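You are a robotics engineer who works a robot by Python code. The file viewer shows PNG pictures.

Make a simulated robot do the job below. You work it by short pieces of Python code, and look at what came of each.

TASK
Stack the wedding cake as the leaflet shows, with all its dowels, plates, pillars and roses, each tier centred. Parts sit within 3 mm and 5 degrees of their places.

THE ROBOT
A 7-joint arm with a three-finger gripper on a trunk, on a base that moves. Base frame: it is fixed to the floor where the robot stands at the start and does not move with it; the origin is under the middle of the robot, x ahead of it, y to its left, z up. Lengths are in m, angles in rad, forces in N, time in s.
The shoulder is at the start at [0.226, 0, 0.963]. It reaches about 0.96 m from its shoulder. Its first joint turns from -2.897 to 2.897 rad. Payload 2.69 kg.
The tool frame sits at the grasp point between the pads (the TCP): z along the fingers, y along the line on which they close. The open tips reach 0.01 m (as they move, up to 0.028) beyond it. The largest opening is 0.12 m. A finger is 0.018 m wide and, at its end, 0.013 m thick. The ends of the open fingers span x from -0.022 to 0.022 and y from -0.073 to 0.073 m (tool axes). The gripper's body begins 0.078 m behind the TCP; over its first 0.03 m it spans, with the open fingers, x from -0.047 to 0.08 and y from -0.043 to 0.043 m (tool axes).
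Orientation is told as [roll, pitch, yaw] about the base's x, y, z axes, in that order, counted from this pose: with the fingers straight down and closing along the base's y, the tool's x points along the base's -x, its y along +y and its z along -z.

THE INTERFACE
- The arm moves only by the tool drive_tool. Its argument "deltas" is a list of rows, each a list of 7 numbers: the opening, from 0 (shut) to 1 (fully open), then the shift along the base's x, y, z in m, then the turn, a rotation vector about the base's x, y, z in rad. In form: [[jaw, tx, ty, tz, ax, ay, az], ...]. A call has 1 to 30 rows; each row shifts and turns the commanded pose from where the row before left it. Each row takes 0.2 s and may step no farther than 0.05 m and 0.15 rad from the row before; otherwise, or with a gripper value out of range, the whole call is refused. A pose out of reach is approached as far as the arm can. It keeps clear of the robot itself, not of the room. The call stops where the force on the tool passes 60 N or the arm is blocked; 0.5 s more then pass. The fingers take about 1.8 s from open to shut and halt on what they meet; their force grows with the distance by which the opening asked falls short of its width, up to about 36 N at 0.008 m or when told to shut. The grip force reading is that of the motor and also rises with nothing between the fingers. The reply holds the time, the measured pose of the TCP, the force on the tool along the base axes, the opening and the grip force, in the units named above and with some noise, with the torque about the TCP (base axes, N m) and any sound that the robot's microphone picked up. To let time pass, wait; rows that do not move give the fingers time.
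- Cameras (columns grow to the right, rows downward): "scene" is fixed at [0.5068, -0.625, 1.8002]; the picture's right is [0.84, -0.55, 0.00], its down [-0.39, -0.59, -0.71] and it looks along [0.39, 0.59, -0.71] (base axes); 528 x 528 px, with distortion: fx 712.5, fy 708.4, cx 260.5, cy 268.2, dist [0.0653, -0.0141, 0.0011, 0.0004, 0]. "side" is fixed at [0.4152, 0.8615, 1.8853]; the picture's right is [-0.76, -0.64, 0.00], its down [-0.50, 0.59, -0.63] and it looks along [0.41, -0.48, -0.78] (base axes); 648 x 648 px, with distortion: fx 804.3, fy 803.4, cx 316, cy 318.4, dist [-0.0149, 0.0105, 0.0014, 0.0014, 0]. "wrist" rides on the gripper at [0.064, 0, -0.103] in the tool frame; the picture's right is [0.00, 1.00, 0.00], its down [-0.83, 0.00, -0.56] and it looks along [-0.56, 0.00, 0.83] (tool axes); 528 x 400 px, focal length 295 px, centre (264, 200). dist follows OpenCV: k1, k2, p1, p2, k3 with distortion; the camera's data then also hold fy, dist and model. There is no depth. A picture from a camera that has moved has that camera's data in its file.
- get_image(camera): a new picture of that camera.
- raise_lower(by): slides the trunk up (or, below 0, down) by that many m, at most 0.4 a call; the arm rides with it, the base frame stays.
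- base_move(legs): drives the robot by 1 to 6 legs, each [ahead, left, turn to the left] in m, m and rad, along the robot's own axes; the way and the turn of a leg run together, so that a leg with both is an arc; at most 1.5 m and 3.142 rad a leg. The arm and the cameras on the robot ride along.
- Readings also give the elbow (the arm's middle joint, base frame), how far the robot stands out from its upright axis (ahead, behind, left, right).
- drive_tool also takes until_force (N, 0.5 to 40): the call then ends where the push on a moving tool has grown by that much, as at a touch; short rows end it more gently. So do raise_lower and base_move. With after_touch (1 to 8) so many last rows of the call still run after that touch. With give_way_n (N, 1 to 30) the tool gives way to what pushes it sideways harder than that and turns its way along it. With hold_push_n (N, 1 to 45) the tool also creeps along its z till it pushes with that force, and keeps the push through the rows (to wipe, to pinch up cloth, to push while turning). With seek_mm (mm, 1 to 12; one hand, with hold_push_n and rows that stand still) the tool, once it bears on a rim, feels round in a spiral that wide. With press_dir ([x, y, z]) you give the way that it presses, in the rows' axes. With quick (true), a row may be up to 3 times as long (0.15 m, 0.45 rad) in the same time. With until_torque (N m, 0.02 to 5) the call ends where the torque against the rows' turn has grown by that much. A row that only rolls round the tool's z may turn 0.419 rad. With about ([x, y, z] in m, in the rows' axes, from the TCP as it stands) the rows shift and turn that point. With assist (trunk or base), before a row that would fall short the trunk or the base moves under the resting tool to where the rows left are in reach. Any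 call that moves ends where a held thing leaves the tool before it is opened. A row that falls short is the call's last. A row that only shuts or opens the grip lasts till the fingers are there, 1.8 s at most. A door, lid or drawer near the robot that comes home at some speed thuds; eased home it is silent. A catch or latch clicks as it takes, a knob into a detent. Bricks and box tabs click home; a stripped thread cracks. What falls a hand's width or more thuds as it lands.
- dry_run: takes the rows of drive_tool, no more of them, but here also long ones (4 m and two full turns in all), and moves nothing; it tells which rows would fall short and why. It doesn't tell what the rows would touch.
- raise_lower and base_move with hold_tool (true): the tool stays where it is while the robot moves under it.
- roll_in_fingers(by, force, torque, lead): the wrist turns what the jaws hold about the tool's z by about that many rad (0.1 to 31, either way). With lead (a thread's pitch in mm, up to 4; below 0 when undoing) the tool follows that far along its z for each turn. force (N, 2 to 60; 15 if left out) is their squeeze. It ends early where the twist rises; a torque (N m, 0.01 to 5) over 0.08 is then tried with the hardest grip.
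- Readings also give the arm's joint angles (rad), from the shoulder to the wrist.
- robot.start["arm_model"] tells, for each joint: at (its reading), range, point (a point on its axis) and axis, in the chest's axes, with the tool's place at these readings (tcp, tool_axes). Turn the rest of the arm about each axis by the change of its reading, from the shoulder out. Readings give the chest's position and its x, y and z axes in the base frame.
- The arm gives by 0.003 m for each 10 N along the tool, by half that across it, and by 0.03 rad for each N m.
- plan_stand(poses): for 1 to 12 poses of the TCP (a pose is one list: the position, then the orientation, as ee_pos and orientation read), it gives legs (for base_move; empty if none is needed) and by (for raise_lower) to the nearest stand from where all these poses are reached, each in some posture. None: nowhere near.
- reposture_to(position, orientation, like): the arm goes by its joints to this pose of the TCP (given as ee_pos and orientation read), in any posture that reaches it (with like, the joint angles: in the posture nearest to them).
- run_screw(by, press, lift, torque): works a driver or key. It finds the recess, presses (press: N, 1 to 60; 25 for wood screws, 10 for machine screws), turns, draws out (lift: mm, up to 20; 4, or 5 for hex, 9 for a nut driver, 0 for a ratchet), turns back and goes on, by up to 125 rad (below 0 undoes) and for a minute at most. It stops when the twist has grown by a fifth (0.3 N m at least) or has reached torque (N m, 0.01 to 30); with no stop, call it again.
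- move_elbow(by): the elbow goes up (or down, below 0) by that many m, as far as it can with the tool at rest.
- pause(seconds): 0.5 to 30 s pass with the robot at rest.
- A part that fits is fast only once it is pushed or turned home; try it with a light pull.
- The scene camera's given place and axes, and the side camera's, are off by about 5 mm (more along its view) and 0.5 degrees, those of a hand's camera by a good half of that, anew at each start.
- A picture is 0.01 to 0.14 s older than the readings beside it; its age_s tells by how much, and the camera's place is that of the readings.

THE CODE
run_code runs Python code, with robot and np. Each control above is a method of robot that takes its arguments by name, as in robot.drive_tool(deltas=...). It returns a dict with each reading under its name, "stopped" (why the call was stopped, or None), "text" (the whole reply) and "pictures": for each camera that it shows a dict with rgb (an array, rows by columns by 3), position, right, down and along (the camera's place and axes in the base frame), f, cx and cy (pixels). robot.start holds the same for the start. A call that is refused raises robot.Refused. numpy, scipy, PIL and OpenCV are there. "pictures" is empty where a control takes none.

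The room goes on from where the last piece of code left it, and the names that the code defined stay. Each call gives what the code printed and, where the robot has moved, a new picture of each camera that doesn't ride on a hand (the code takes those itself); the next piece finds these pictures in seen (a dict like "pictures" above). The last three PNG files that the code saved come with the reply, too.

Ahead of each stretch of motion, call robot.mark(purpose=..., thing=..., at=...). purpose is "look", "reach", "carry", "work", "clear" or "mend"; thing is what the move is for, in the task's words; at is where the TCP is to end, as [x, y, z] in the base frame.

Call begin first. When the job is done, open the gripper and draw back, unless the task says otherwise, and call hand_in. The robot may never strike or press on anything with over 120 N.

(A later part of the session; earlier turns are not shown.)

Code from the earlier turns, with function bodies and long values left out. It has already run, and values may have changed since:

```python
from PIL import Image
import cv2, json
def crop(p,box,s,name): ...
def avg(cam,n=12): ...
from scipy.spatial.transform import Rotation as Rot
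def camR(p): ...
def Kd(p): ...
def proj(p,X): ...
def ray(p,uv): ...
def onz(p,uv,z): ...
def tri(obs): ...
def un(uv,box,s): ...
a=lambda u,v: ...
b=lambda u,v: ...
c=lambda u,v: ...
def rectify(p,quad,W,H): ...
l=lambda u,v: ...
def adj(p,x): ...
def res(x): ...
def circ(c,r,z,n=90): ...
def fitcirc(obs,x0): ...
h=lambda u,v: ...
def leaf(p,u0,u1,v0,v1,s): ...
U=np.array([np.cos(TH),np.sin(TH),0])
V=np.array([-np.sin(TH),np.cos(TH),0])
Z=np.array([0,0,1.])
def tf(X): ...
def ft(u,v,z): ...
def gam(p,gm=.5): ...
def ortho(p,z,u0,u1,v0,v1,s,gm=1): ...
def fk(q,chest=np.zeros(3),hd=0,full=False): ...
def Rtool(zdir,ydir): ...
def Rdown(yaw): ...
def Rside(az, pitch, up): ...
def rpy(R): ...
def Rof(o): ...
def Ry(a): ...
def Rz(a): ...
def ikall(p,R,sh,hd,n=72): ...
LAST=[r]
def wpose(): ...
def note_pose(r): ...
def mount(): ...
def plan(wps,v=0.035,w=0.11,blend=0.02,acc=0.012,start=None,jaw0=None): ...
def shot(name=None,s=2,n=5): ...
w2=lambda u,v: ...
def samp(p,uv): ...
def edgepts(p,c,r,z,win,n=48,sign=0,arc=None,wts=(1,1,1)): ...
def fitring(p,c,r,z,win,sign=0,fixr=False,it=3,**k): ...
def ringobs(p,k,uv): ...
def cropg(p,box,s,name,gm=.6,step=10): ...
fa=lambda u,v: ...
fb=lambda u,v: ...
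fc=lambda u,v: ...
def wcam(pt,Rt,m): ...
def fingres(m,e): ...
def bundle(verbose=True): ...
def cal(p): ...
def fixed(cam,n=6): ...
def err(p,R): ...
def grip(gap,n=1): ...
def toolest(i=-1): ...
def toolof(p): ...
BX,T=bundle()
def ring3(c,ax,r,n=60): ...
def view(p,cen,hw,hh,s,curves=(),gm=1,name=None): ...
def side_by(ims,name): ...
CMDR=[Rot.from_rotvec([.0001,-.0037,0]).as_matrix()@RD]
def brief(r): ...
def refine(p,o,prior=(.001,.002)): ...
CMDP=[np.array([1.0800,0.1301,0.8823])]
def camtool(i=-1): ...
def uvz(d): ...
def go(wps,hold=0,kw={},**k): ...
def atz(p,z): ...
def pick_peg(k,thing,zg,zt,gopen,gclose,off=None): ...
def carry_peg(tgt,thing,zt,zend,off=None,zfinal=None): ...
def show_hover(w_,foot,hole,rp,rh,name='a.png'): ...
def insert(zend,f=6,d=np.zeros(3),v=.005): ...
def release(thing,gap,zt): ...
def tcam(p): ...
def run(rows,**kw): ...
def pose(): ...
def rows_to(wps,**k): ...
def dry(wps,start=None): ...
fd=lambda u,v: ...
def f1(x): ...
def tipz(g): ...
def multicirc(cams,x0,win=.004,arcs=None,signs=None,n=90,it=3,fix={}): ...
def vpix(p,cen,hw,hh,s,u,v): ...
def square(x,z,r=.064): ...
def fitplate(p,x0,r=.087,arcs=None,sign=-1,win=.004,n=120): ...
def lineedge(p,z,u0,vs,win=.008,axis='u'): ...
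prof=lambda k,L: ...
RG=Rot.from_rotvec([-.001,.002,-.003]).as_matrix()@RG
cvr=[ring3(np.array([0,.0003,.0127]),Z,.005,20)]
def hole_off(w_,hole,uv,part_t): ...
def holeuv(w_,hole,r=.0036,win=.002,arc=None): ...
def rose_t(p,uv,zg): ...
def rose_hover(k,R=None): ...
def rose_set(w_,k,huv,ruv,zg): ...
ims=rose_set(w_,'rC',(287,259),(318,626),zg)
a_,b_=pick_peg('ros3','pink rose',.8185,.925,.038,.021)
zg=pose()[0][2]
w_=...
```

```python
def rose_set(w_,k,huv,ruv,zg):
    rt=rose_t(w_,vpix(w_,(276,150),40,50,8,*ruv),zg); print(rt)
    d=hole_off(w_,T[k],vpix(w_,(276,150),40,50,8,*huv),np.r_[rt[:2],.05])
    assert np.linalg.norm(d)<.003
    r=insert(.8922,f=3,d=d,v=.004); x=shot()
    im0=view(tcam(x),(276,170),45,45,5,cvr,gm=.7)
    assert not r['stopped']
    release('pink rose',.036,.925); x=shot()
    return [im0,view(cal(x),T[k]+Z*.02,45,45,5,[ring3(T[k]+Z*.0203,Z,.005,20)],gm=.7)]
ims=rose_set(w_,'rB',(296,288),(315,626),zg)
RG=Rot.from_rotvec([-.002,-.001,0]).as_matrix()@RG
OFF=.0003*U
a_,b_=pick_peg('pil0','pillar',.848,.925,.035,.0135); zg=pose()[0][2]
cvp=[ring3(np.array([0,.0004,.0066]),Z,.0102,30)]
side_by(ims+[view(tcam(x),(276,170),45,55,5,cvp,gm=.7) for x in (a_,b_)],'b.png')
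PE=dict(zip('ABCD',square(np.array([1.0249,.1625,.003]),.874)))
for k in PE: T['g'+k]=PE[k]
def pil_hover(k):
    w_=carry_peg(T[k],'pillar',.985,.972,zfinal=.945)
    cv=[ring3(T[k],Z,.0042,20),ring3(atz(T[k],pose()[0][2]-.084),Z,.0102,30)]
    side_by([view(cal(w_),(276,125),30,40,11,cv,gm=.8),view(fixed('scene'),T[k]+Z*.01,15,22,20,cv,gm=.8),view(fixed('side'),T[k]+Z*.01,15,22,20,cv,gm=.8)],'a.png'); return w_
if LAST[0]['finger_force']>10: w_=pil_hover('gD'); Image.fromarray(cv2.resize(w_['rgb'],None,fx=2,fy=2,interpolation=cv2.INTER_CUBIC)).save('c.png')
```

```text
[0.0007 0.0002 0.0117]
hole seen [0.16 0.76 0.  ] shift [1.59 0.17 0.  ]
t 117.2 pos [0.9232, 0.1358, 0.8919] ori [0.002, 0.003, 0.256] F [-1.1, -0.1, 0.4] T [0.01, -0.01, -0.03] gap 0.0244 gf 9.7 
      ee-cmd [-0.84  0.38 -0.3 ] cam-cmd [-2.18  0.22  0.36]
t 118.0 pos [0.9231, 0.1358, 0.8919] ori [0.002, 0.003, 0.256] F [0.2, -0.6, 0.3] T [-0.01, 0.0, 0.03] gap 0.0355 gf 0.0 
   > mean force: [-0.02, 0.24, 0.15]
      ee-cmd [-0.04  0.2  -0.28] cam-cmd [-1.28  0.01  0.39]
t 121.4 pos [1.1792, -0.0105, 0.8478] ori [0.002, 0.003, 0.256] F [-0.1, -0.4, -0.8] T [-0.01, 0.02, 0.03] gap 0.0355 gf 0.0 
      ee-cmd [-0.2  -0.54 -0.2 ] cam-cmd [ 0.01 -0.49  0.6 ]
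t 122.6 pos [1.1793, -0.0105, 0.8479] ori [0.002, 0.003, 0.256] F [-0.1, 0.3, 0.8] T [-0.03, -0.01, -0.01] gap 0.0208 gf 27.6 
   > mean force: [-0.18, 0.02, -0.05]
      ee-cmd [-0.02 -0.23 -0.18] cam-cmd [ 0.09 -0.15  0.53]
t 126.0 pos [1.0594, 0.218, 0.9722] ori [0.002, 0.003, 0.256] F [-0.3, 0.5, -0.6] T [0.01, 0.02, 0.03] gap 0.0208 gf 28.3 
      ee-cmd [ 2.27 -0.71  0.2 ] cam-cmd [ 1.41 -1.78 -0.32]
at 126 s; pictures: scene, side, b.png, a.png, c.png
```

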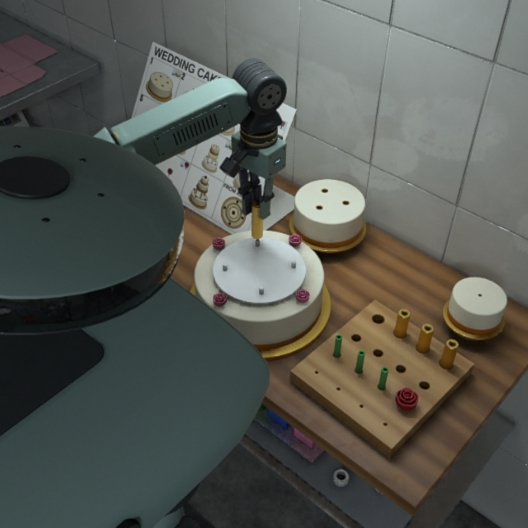

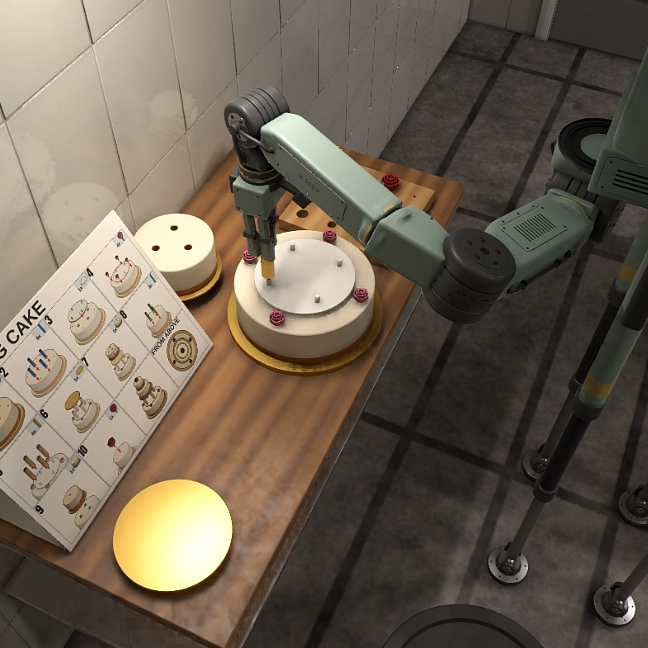

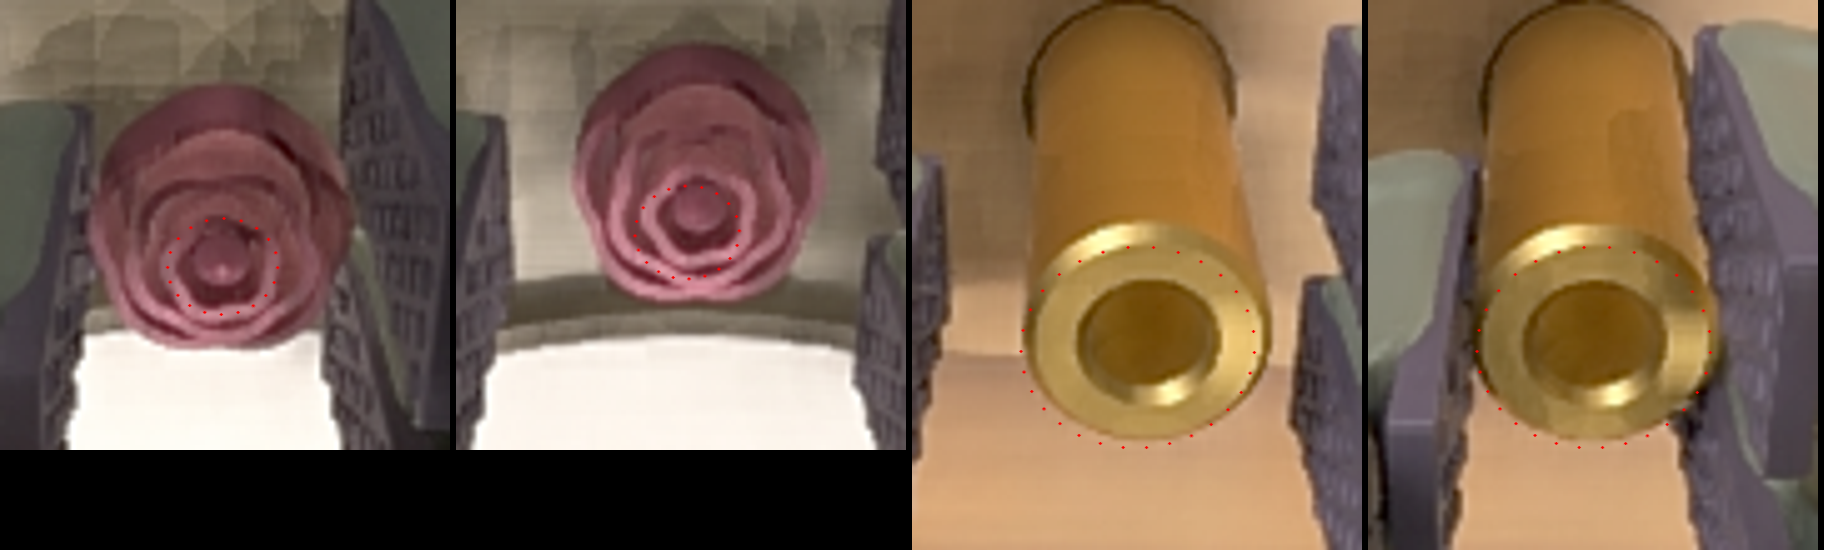

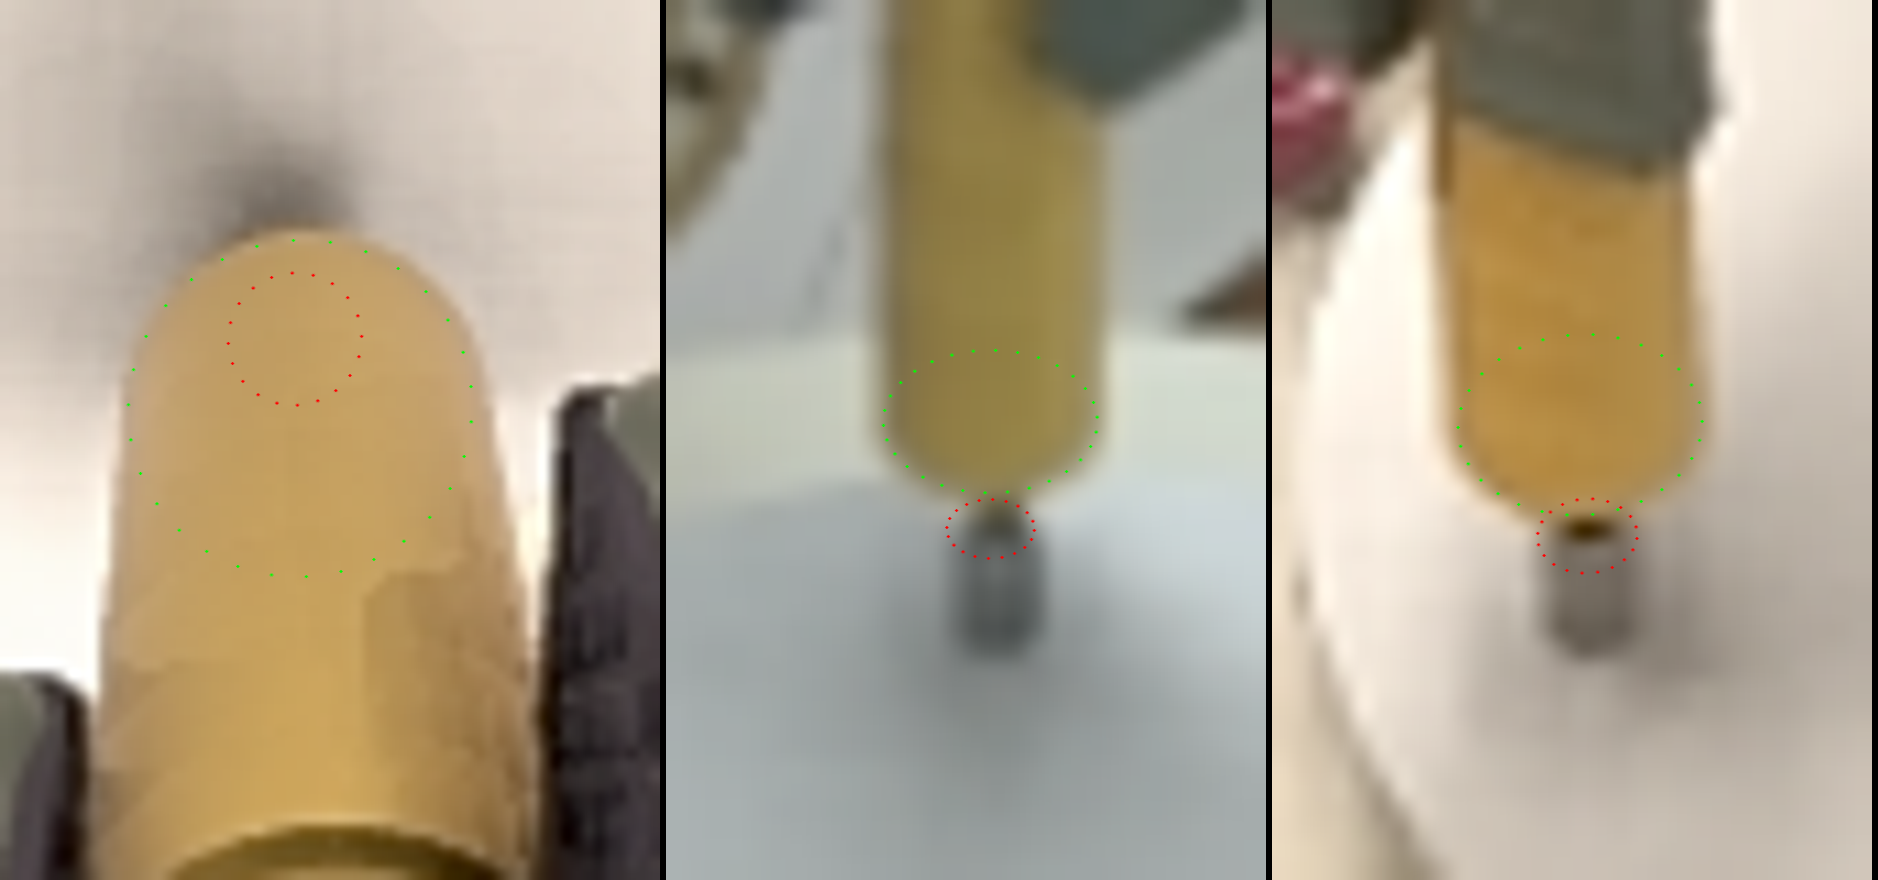

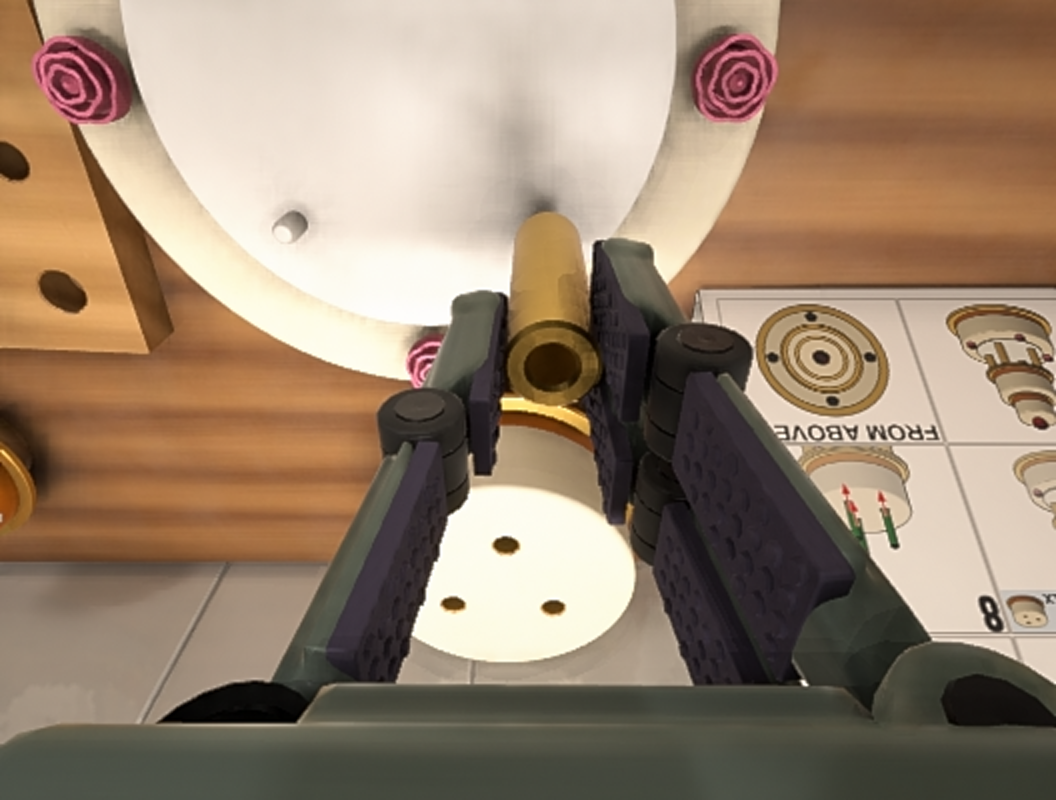

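```python
r=insert(.942,f=4,d=-.0005*V,v=.004); x=shot()
cv=[ring3(atz(T['gD'],.861),Z,.0105,30)]
side_by([view(tcam(x),(276,170),45,55,7,cvp,gm=.7),view(fixed('scene'),T['gD']+Z*.01,15,22,18,cv,gm=.8),view(fixed('side'),T['gD']+Z*.01,15,22,18,cv,gm=.8)],'a.png')
```

```text
t 128.4 pos [1.0579, 0.2175, 0.9463] ori [0.001, 0.003, 0.257] F [0.2, 0.2, 1.0] T [-0.03, 0.03, -0.01] gap 0.0208 gf 27.9 STOP stopped in row 9: the force on the tool changed by as much as was asked; the commanded pose now lies on the row's line, as far along as the tool got
   > stopped in row 9: the force on the tool changed by as much as was asked; the commanded pose now lies on the row's line, as far along as the tool got
at 128 s; pictures: scene, side, a.png
```

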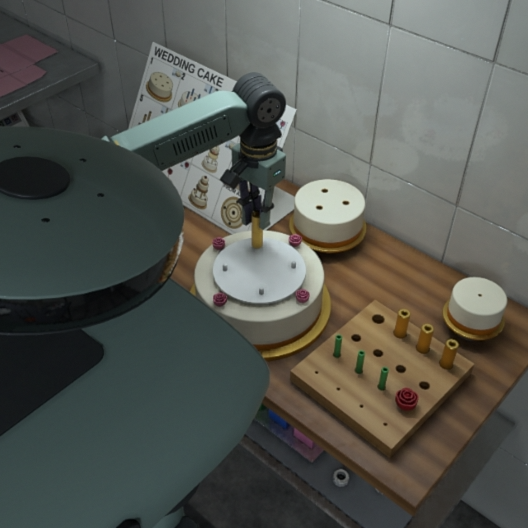

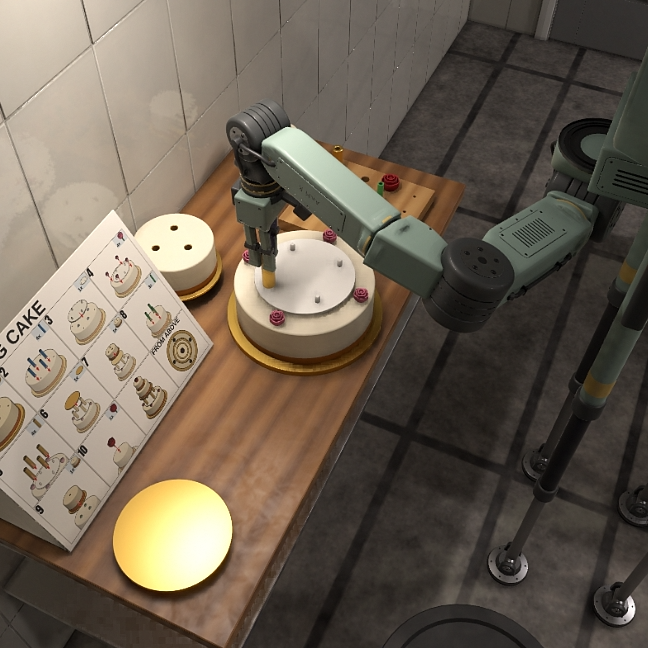

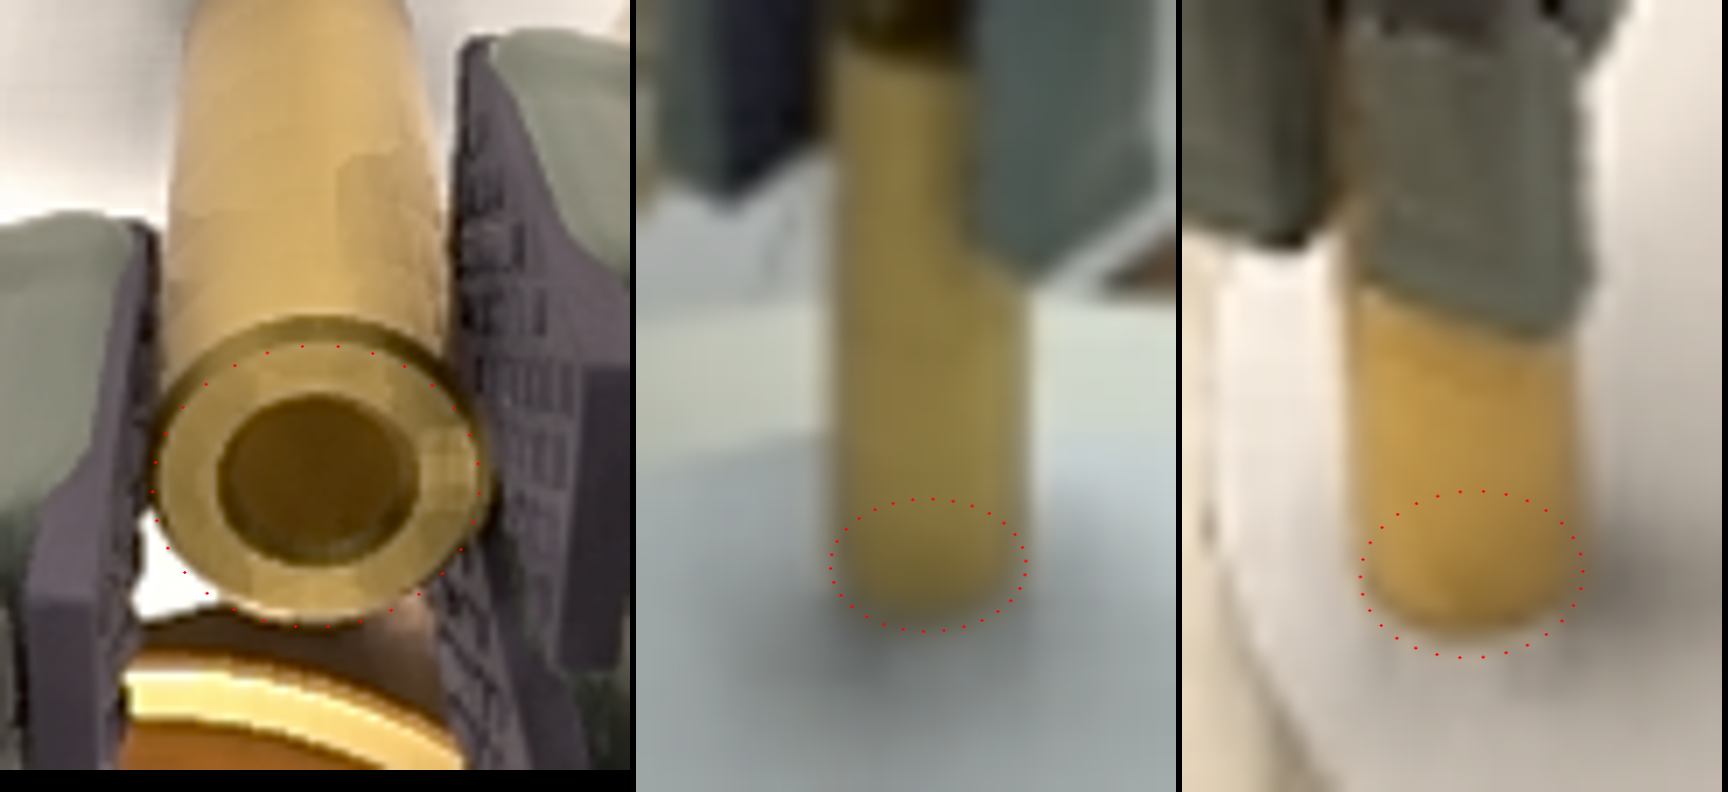

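```python
def next_pillar(k,g,last):
    release('pillar',.035,.99); x=shot()
    im=[view(cal(x),(276,170),45,55,5,[ring3(atz(T[last],.9395),Z,.0102,30)],gm=.7)]
    a_,b_=pick_peg(k,'pillar',.848,.99,.035,.0135)
    side_by(im+[view(tcam(x),(276,170),45,55,5,cvp,gm=.7) for x in (a_,b_)],'b.png')
    assert LAST[0]['finger_force']>10
    return pil_hover(g)
def pick_peg(k,thing,zg,zt,gopen,gclose,off=None,zapp=None):
    off=OFF if off is None else off
    g=atz(T[k]+off,zg); robot.mark(purpose='reach',thing=thing,at=g.tolist())
    p=CMDP[0]; zapp=min(zt,zg+.085) if zapp is None else zapp
    go([(atz(p,max(zt,p[2]+.02)),RG,None),(atz(p+(g-p)*.55,zt),RG,gopen),(atz(g,zapp),RG,gopen),(g,RG,gopen)],v=.035,blend=.016,hold=1)
    a=shot(); grip(gclose); b=shot(); return a,b
def pil_hover(k):
    w_=carry_peg(T[k],'pillar',.985,.965,zfinal=.945)
    cv=[ring3(T[k],Z,.0042,20),ring3(atz(T[k],pose()[0][2]-.0852),Z,.0107,30),ring3(atz(T[k],.861),Z,.0042,20)]
    side_by([view(cal(w_),(276,125),30,40,11,cv,gm=.8),view(fixed('scene'),T[k]+Z*.01,15,22,20,cv,gm=.8),view(fixed('side'),T[k]+Z*.01,15,22,20,cv,gm=.8)],'a.png'); return w_
CMDR[0]=RG
w_=next_pillar('pil1','gC','gD')
```

```text
t 129.1 pos [1.0579, 0.2175, 0.9462] ori [0.001, 0.003, 0.257] F [-0.2, 0.9, -0.2] T [0.02, -0.03, 0.02] gap 0.0346 gf 0.1 
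   > mean force: [-0.36, -0.06, 0.01]
      ee-cmd [-0.1   0.13 -1.51] cam-cmd [ 0.17 -0.09  2.1 ]
t 132.7 pos [1.1907, -0.0593, 0.8483] ori [0.001, 0.003, 0.257] F [-0.2, 0.1, -0.7] T [0.03, -0.01, -0.01] gap 0.0346 gf 0.2 
      ee-cmd [ 0.78 -0.52  0.3 ] cam-cmd [ 0.12 -0.78 -1.86]
t 133.8 pos [1.1907, -0.0594, 0.8484] ori [0.001, 0.003, 0.257] F [-0.4, 0.7, -0.5] T [0.01, -0.02, 0.0] gap 0.021 gf 24.5 
   > mean force: [-0.03, 0.15, -0.13]
      ee-cmd [ 0.42 -0.21  0.77] cam-cmd [-0.21 -0.48 -1.48]
t 137.6 pos [0.9688, 0.1943, 0.9662] ori [0.002, 0.003, 0.258] F [0.9, 0.3, 0.5] T [0.01, 0.03, -0.01] gap 0.021 gf 24.6 
      ee-cmd [-0.87  0.12  1.2 ] cam-cmd [ 1.16 -0.1  -0.34]
at 138 s; pictures: scene, side, b.png, a.png
```

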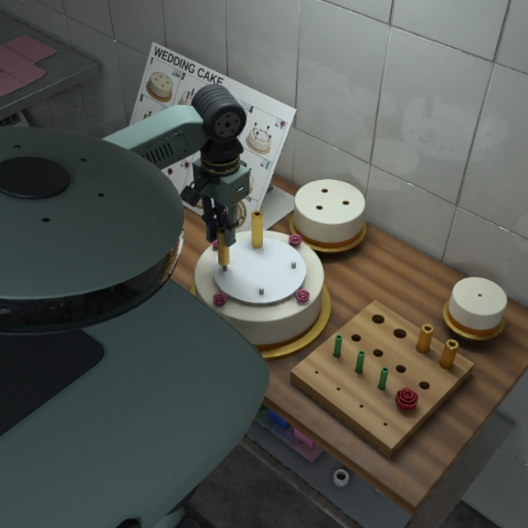

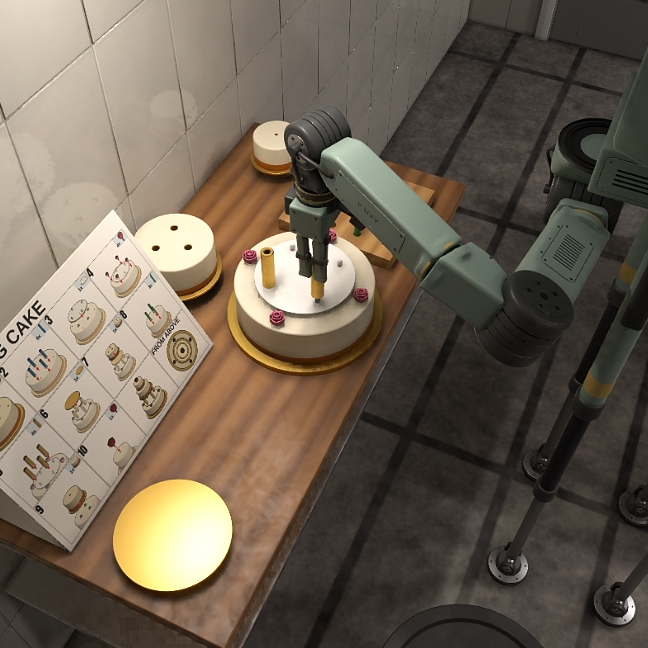

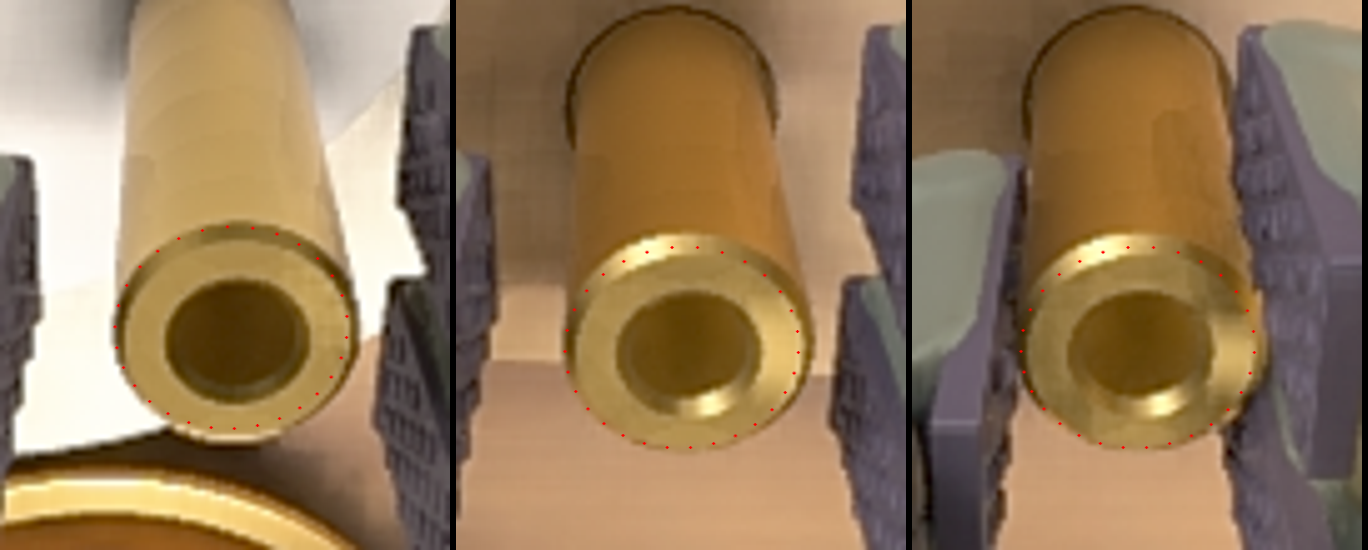

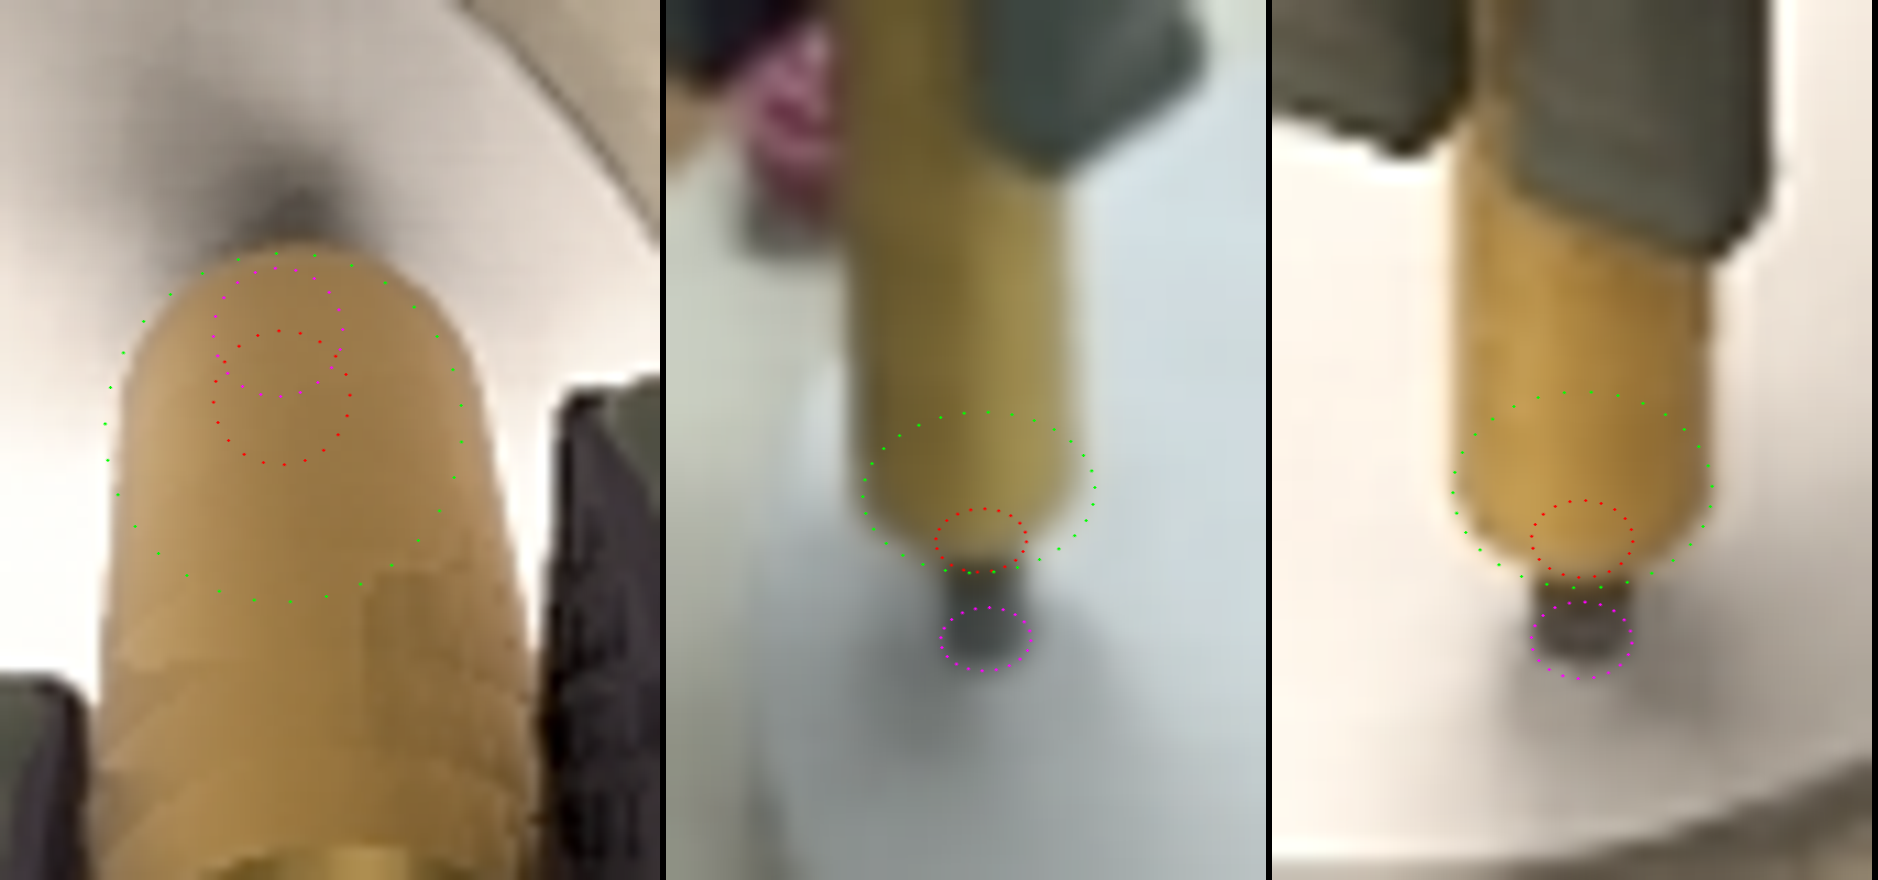

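```python
def seat_pillar(d):
    r=insert(.942,f=4,d=d,v=.004); CMDR[0]=RG
    assert r['stopped'] and r['ee_pos'][2]<.9485
seat_pillar(.0004*U-.0009*V)
w_=next_pillar('pil2','gA','gC')
```

```text
t 139.6 pos [0.9704, 0.1947, 0.9459] ori [0.0, 0.003, 0.259] F [0.0, 0.0, 0.7] T [0.0, -0.02, 0.01] gap 0.021 gf 24.4 STOP stopped in row 7: the force on the tool changed by as much as was asked; the commanded pose now lies on the row's line, as far along as the tool got
   > stopped in row 7: the force on the tool changed by as much as was asked; the commanded pose now lies on the row's line, as far along as the tool got
t 140.2 pos [0.9704, 0.1947, 0.9459] ori [0.0, 0.003, 0.259] F [-0.4, -0.4, -0.1] T [-0.02, 0.05, -0.02] gap 0.0343 gf 0.1 
   > mean force: [-0.04, -0.17, -0.21]
      ee-cmd [0.32 0.35 0.2 ] cam-cmd [-0.48 -0.55 -0.4 ]
t 144.1 pos [1.1999, -0.1083, 0.8483] ori [0.0, 0.003, 0.259] F [-0.2, -0.6, -0.9] T [0.01, 0.01, -0.02] gap 0.0343 gf 0.1 
      ee-cmd [-0.44  0.15  0.3 ] cam-cmd [-0.96 -0.36 -1.05]
t 145.2 pos [1.1999, -0.1083, 0.8482] ori [0.0, 0.003, 0.259] F [-0.1, 0.2, 0.1] T [0.0, 0.01, -0.01] gap 0.0202 gf 24.6 
   > mean force: [0.15, 0.04, 0.17]
      ee-cmd [-0.02  0.18  0.36] cam-cmd [-0.53 -0.33 -0.99]
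t 148.6 pos [1.08, 0.1321, 0.9655] ori [0.0, 0.007, 0.258] F [-0.8, -0.1, 0.2] T [0.01, 0.0, 0.01] gap 0.0202 gf 24.0 
      ee-cmd [-0.34  1.49  0.5 ] cam-cmd [0.21 1.05 0.87]
at 149 s; pictures: scene, side, b.png, a.png
```

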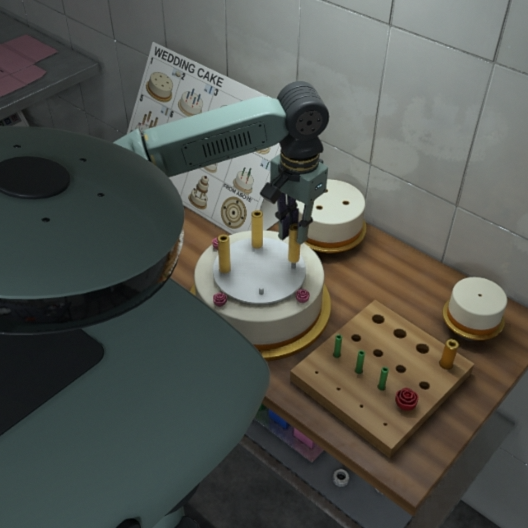

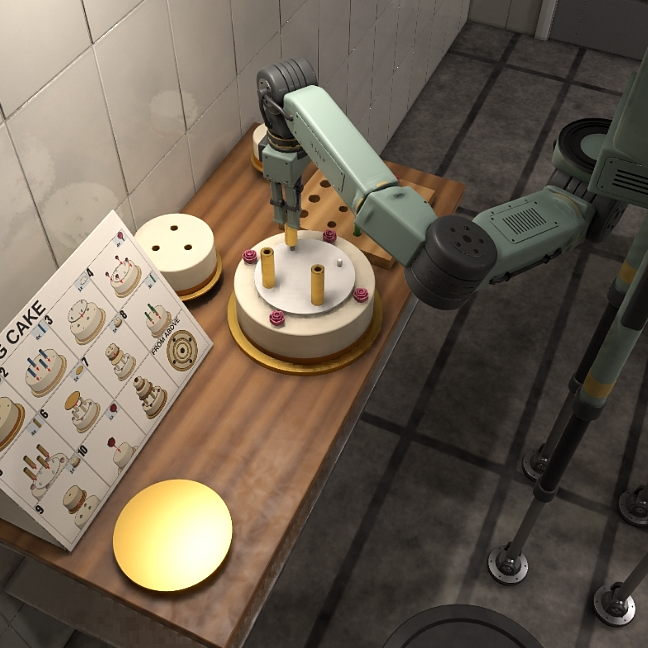

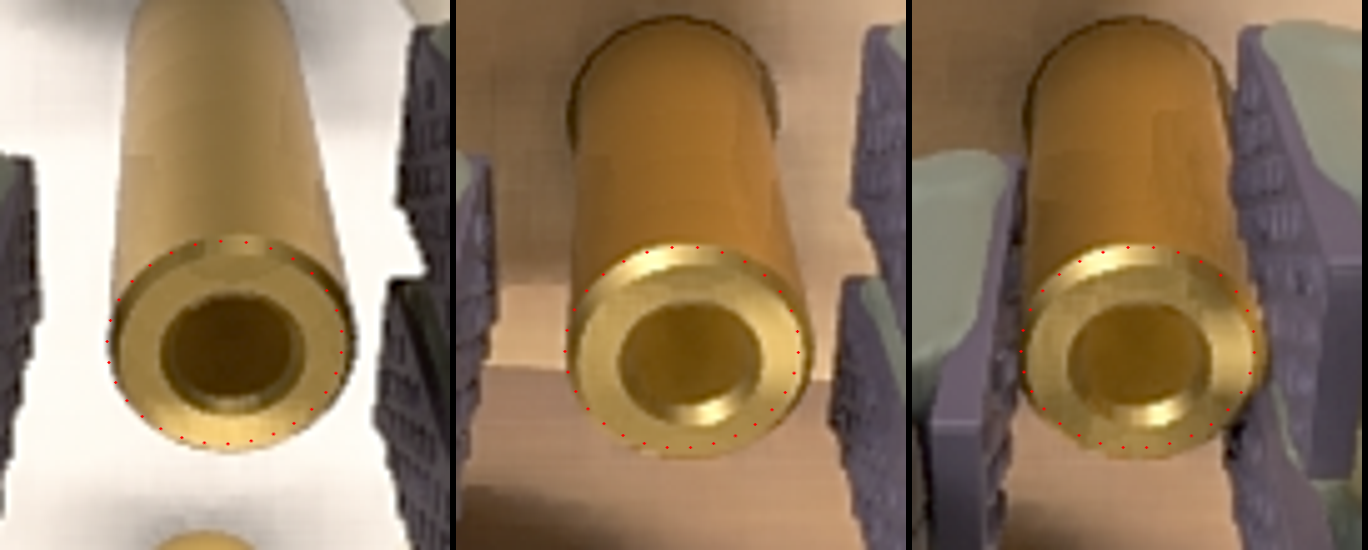

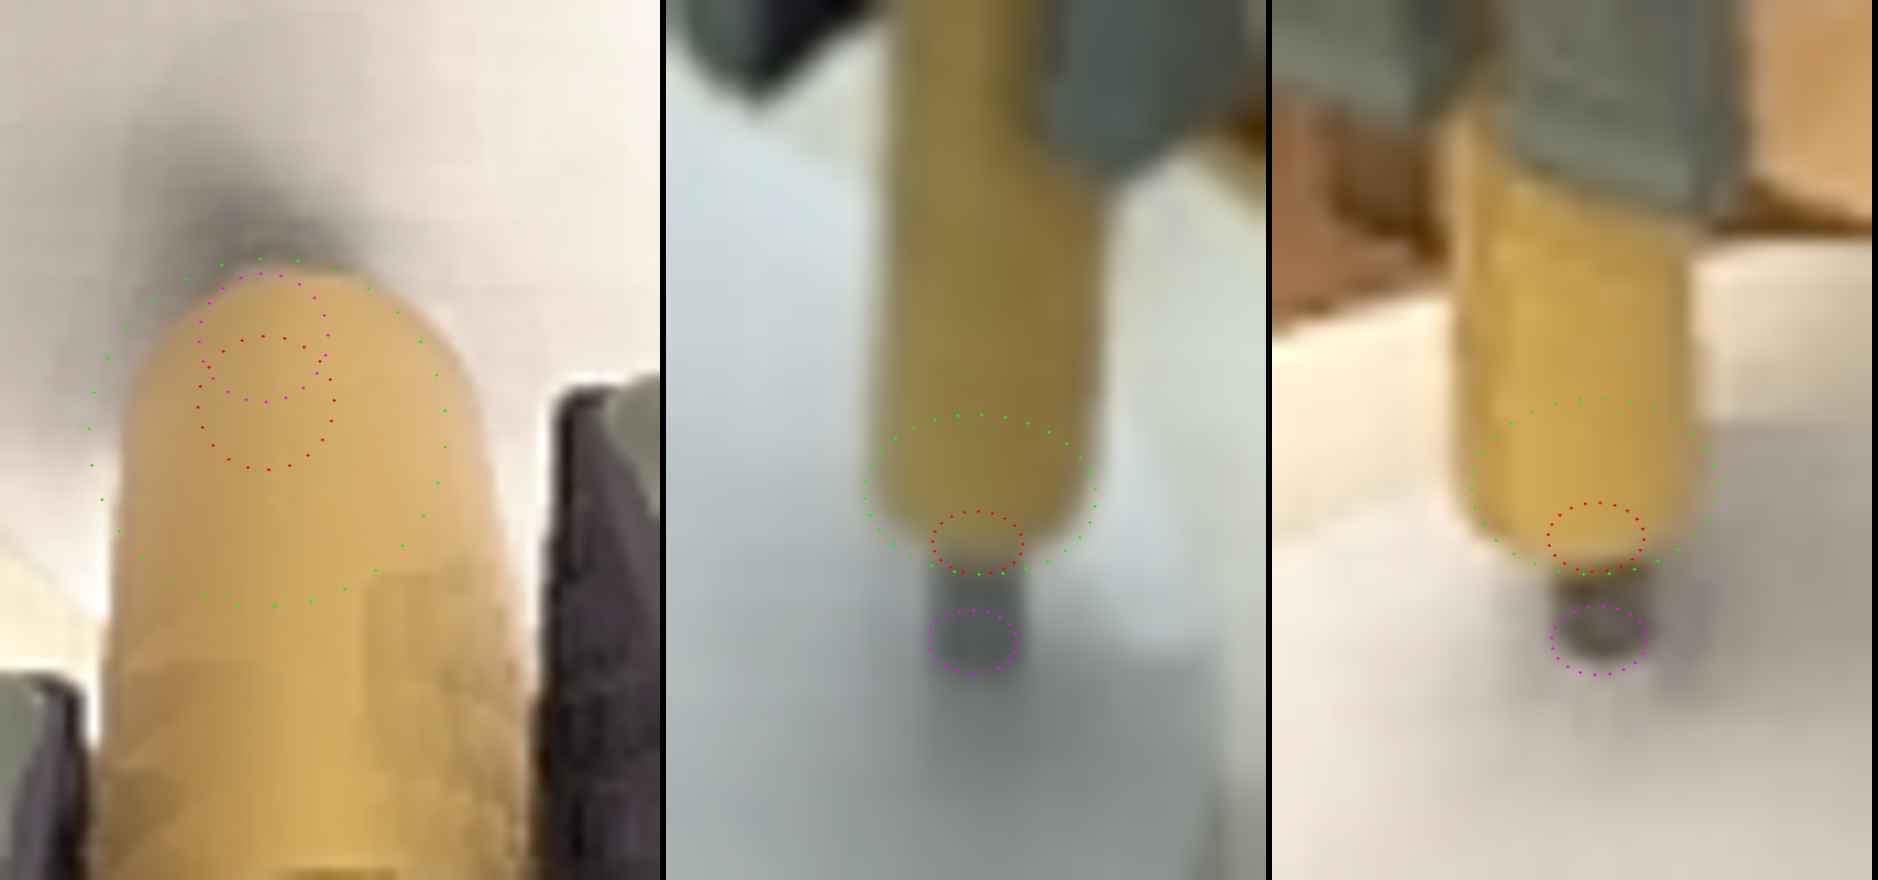

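```python
seat_pillar(-.001*U-.0014*V)
w_=next_pillar('pil3','gB','gA')
```

```text
t 150.6 pos [1.0801, 0.1299, 0.9471] ori [0.0, 0.003, 0.258] F [-0.4, 0.1, 0.9] T [-0.02, 0.0, -0.01] gap 0.0202 gf 24.5 STOP stopped in row 7: the force on the tool changed by as much as was asked; the commanded pose now lies on the row's line, as far along as the tool got
   > stopped in row 7: the force on the tool changed by as much as was asked; the commanded pose now lies on the row's line, as far along as the tool got
t 151.4 pos [1.0802, 0.1299, 0.9471] ori [0.002, 0.003, 0.256] F [0.7, 0.5, -0.8] T [0.0, 0.0, 0.01] gap 0.0345 gf 0.1 
   > mean force: [-0.1, 0.22, -0.03]
      ee-cmd [0.25 0.29 0.32] cam-cmd [-0.13 -0.5  -0.48]
t 155.0 pos [1.212, -0.1569, 0.8485] ori [0.002, 0.004, 0.258] F [-0.4, 0.6, -0.8] T [-0.05, 0.02, 0.02] gap 0.0345 gf 0.1 
      ee-cmd [ 1.07 -0.6   0.5 ] cam-cmd [ 0.05 -0.64  1.44]
t 156.0 pos [1.212, -0.1569, 0.8484] ori [0.002, 0.004, 0.258] F [0.6, 0.3, -0.8] T [0.0, 0.0, -0.03] gap 0.0206 gf 27.9 
   > mean force: [0.1, 0.03, -0.06]
      ee-cmd [ 0.64 -0.2  -0.17] cam-cmd [-0.37 -0.25  0.78]
t 159.8 pos [0.9936, 0.107, 0.9651] ori [0.001, 0.005, 0.256] F [0.7, -1.4, -0.9] T [0.02, -0.01, -0.02] gap 0.0206 gf 27.9 
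      ee-cmd [ 0.22 -0.12  0.1 ] cam-cmd [-0.11  0.06 -0.33]
at 160 s; pictures: scene, side, b.png, a.png
```

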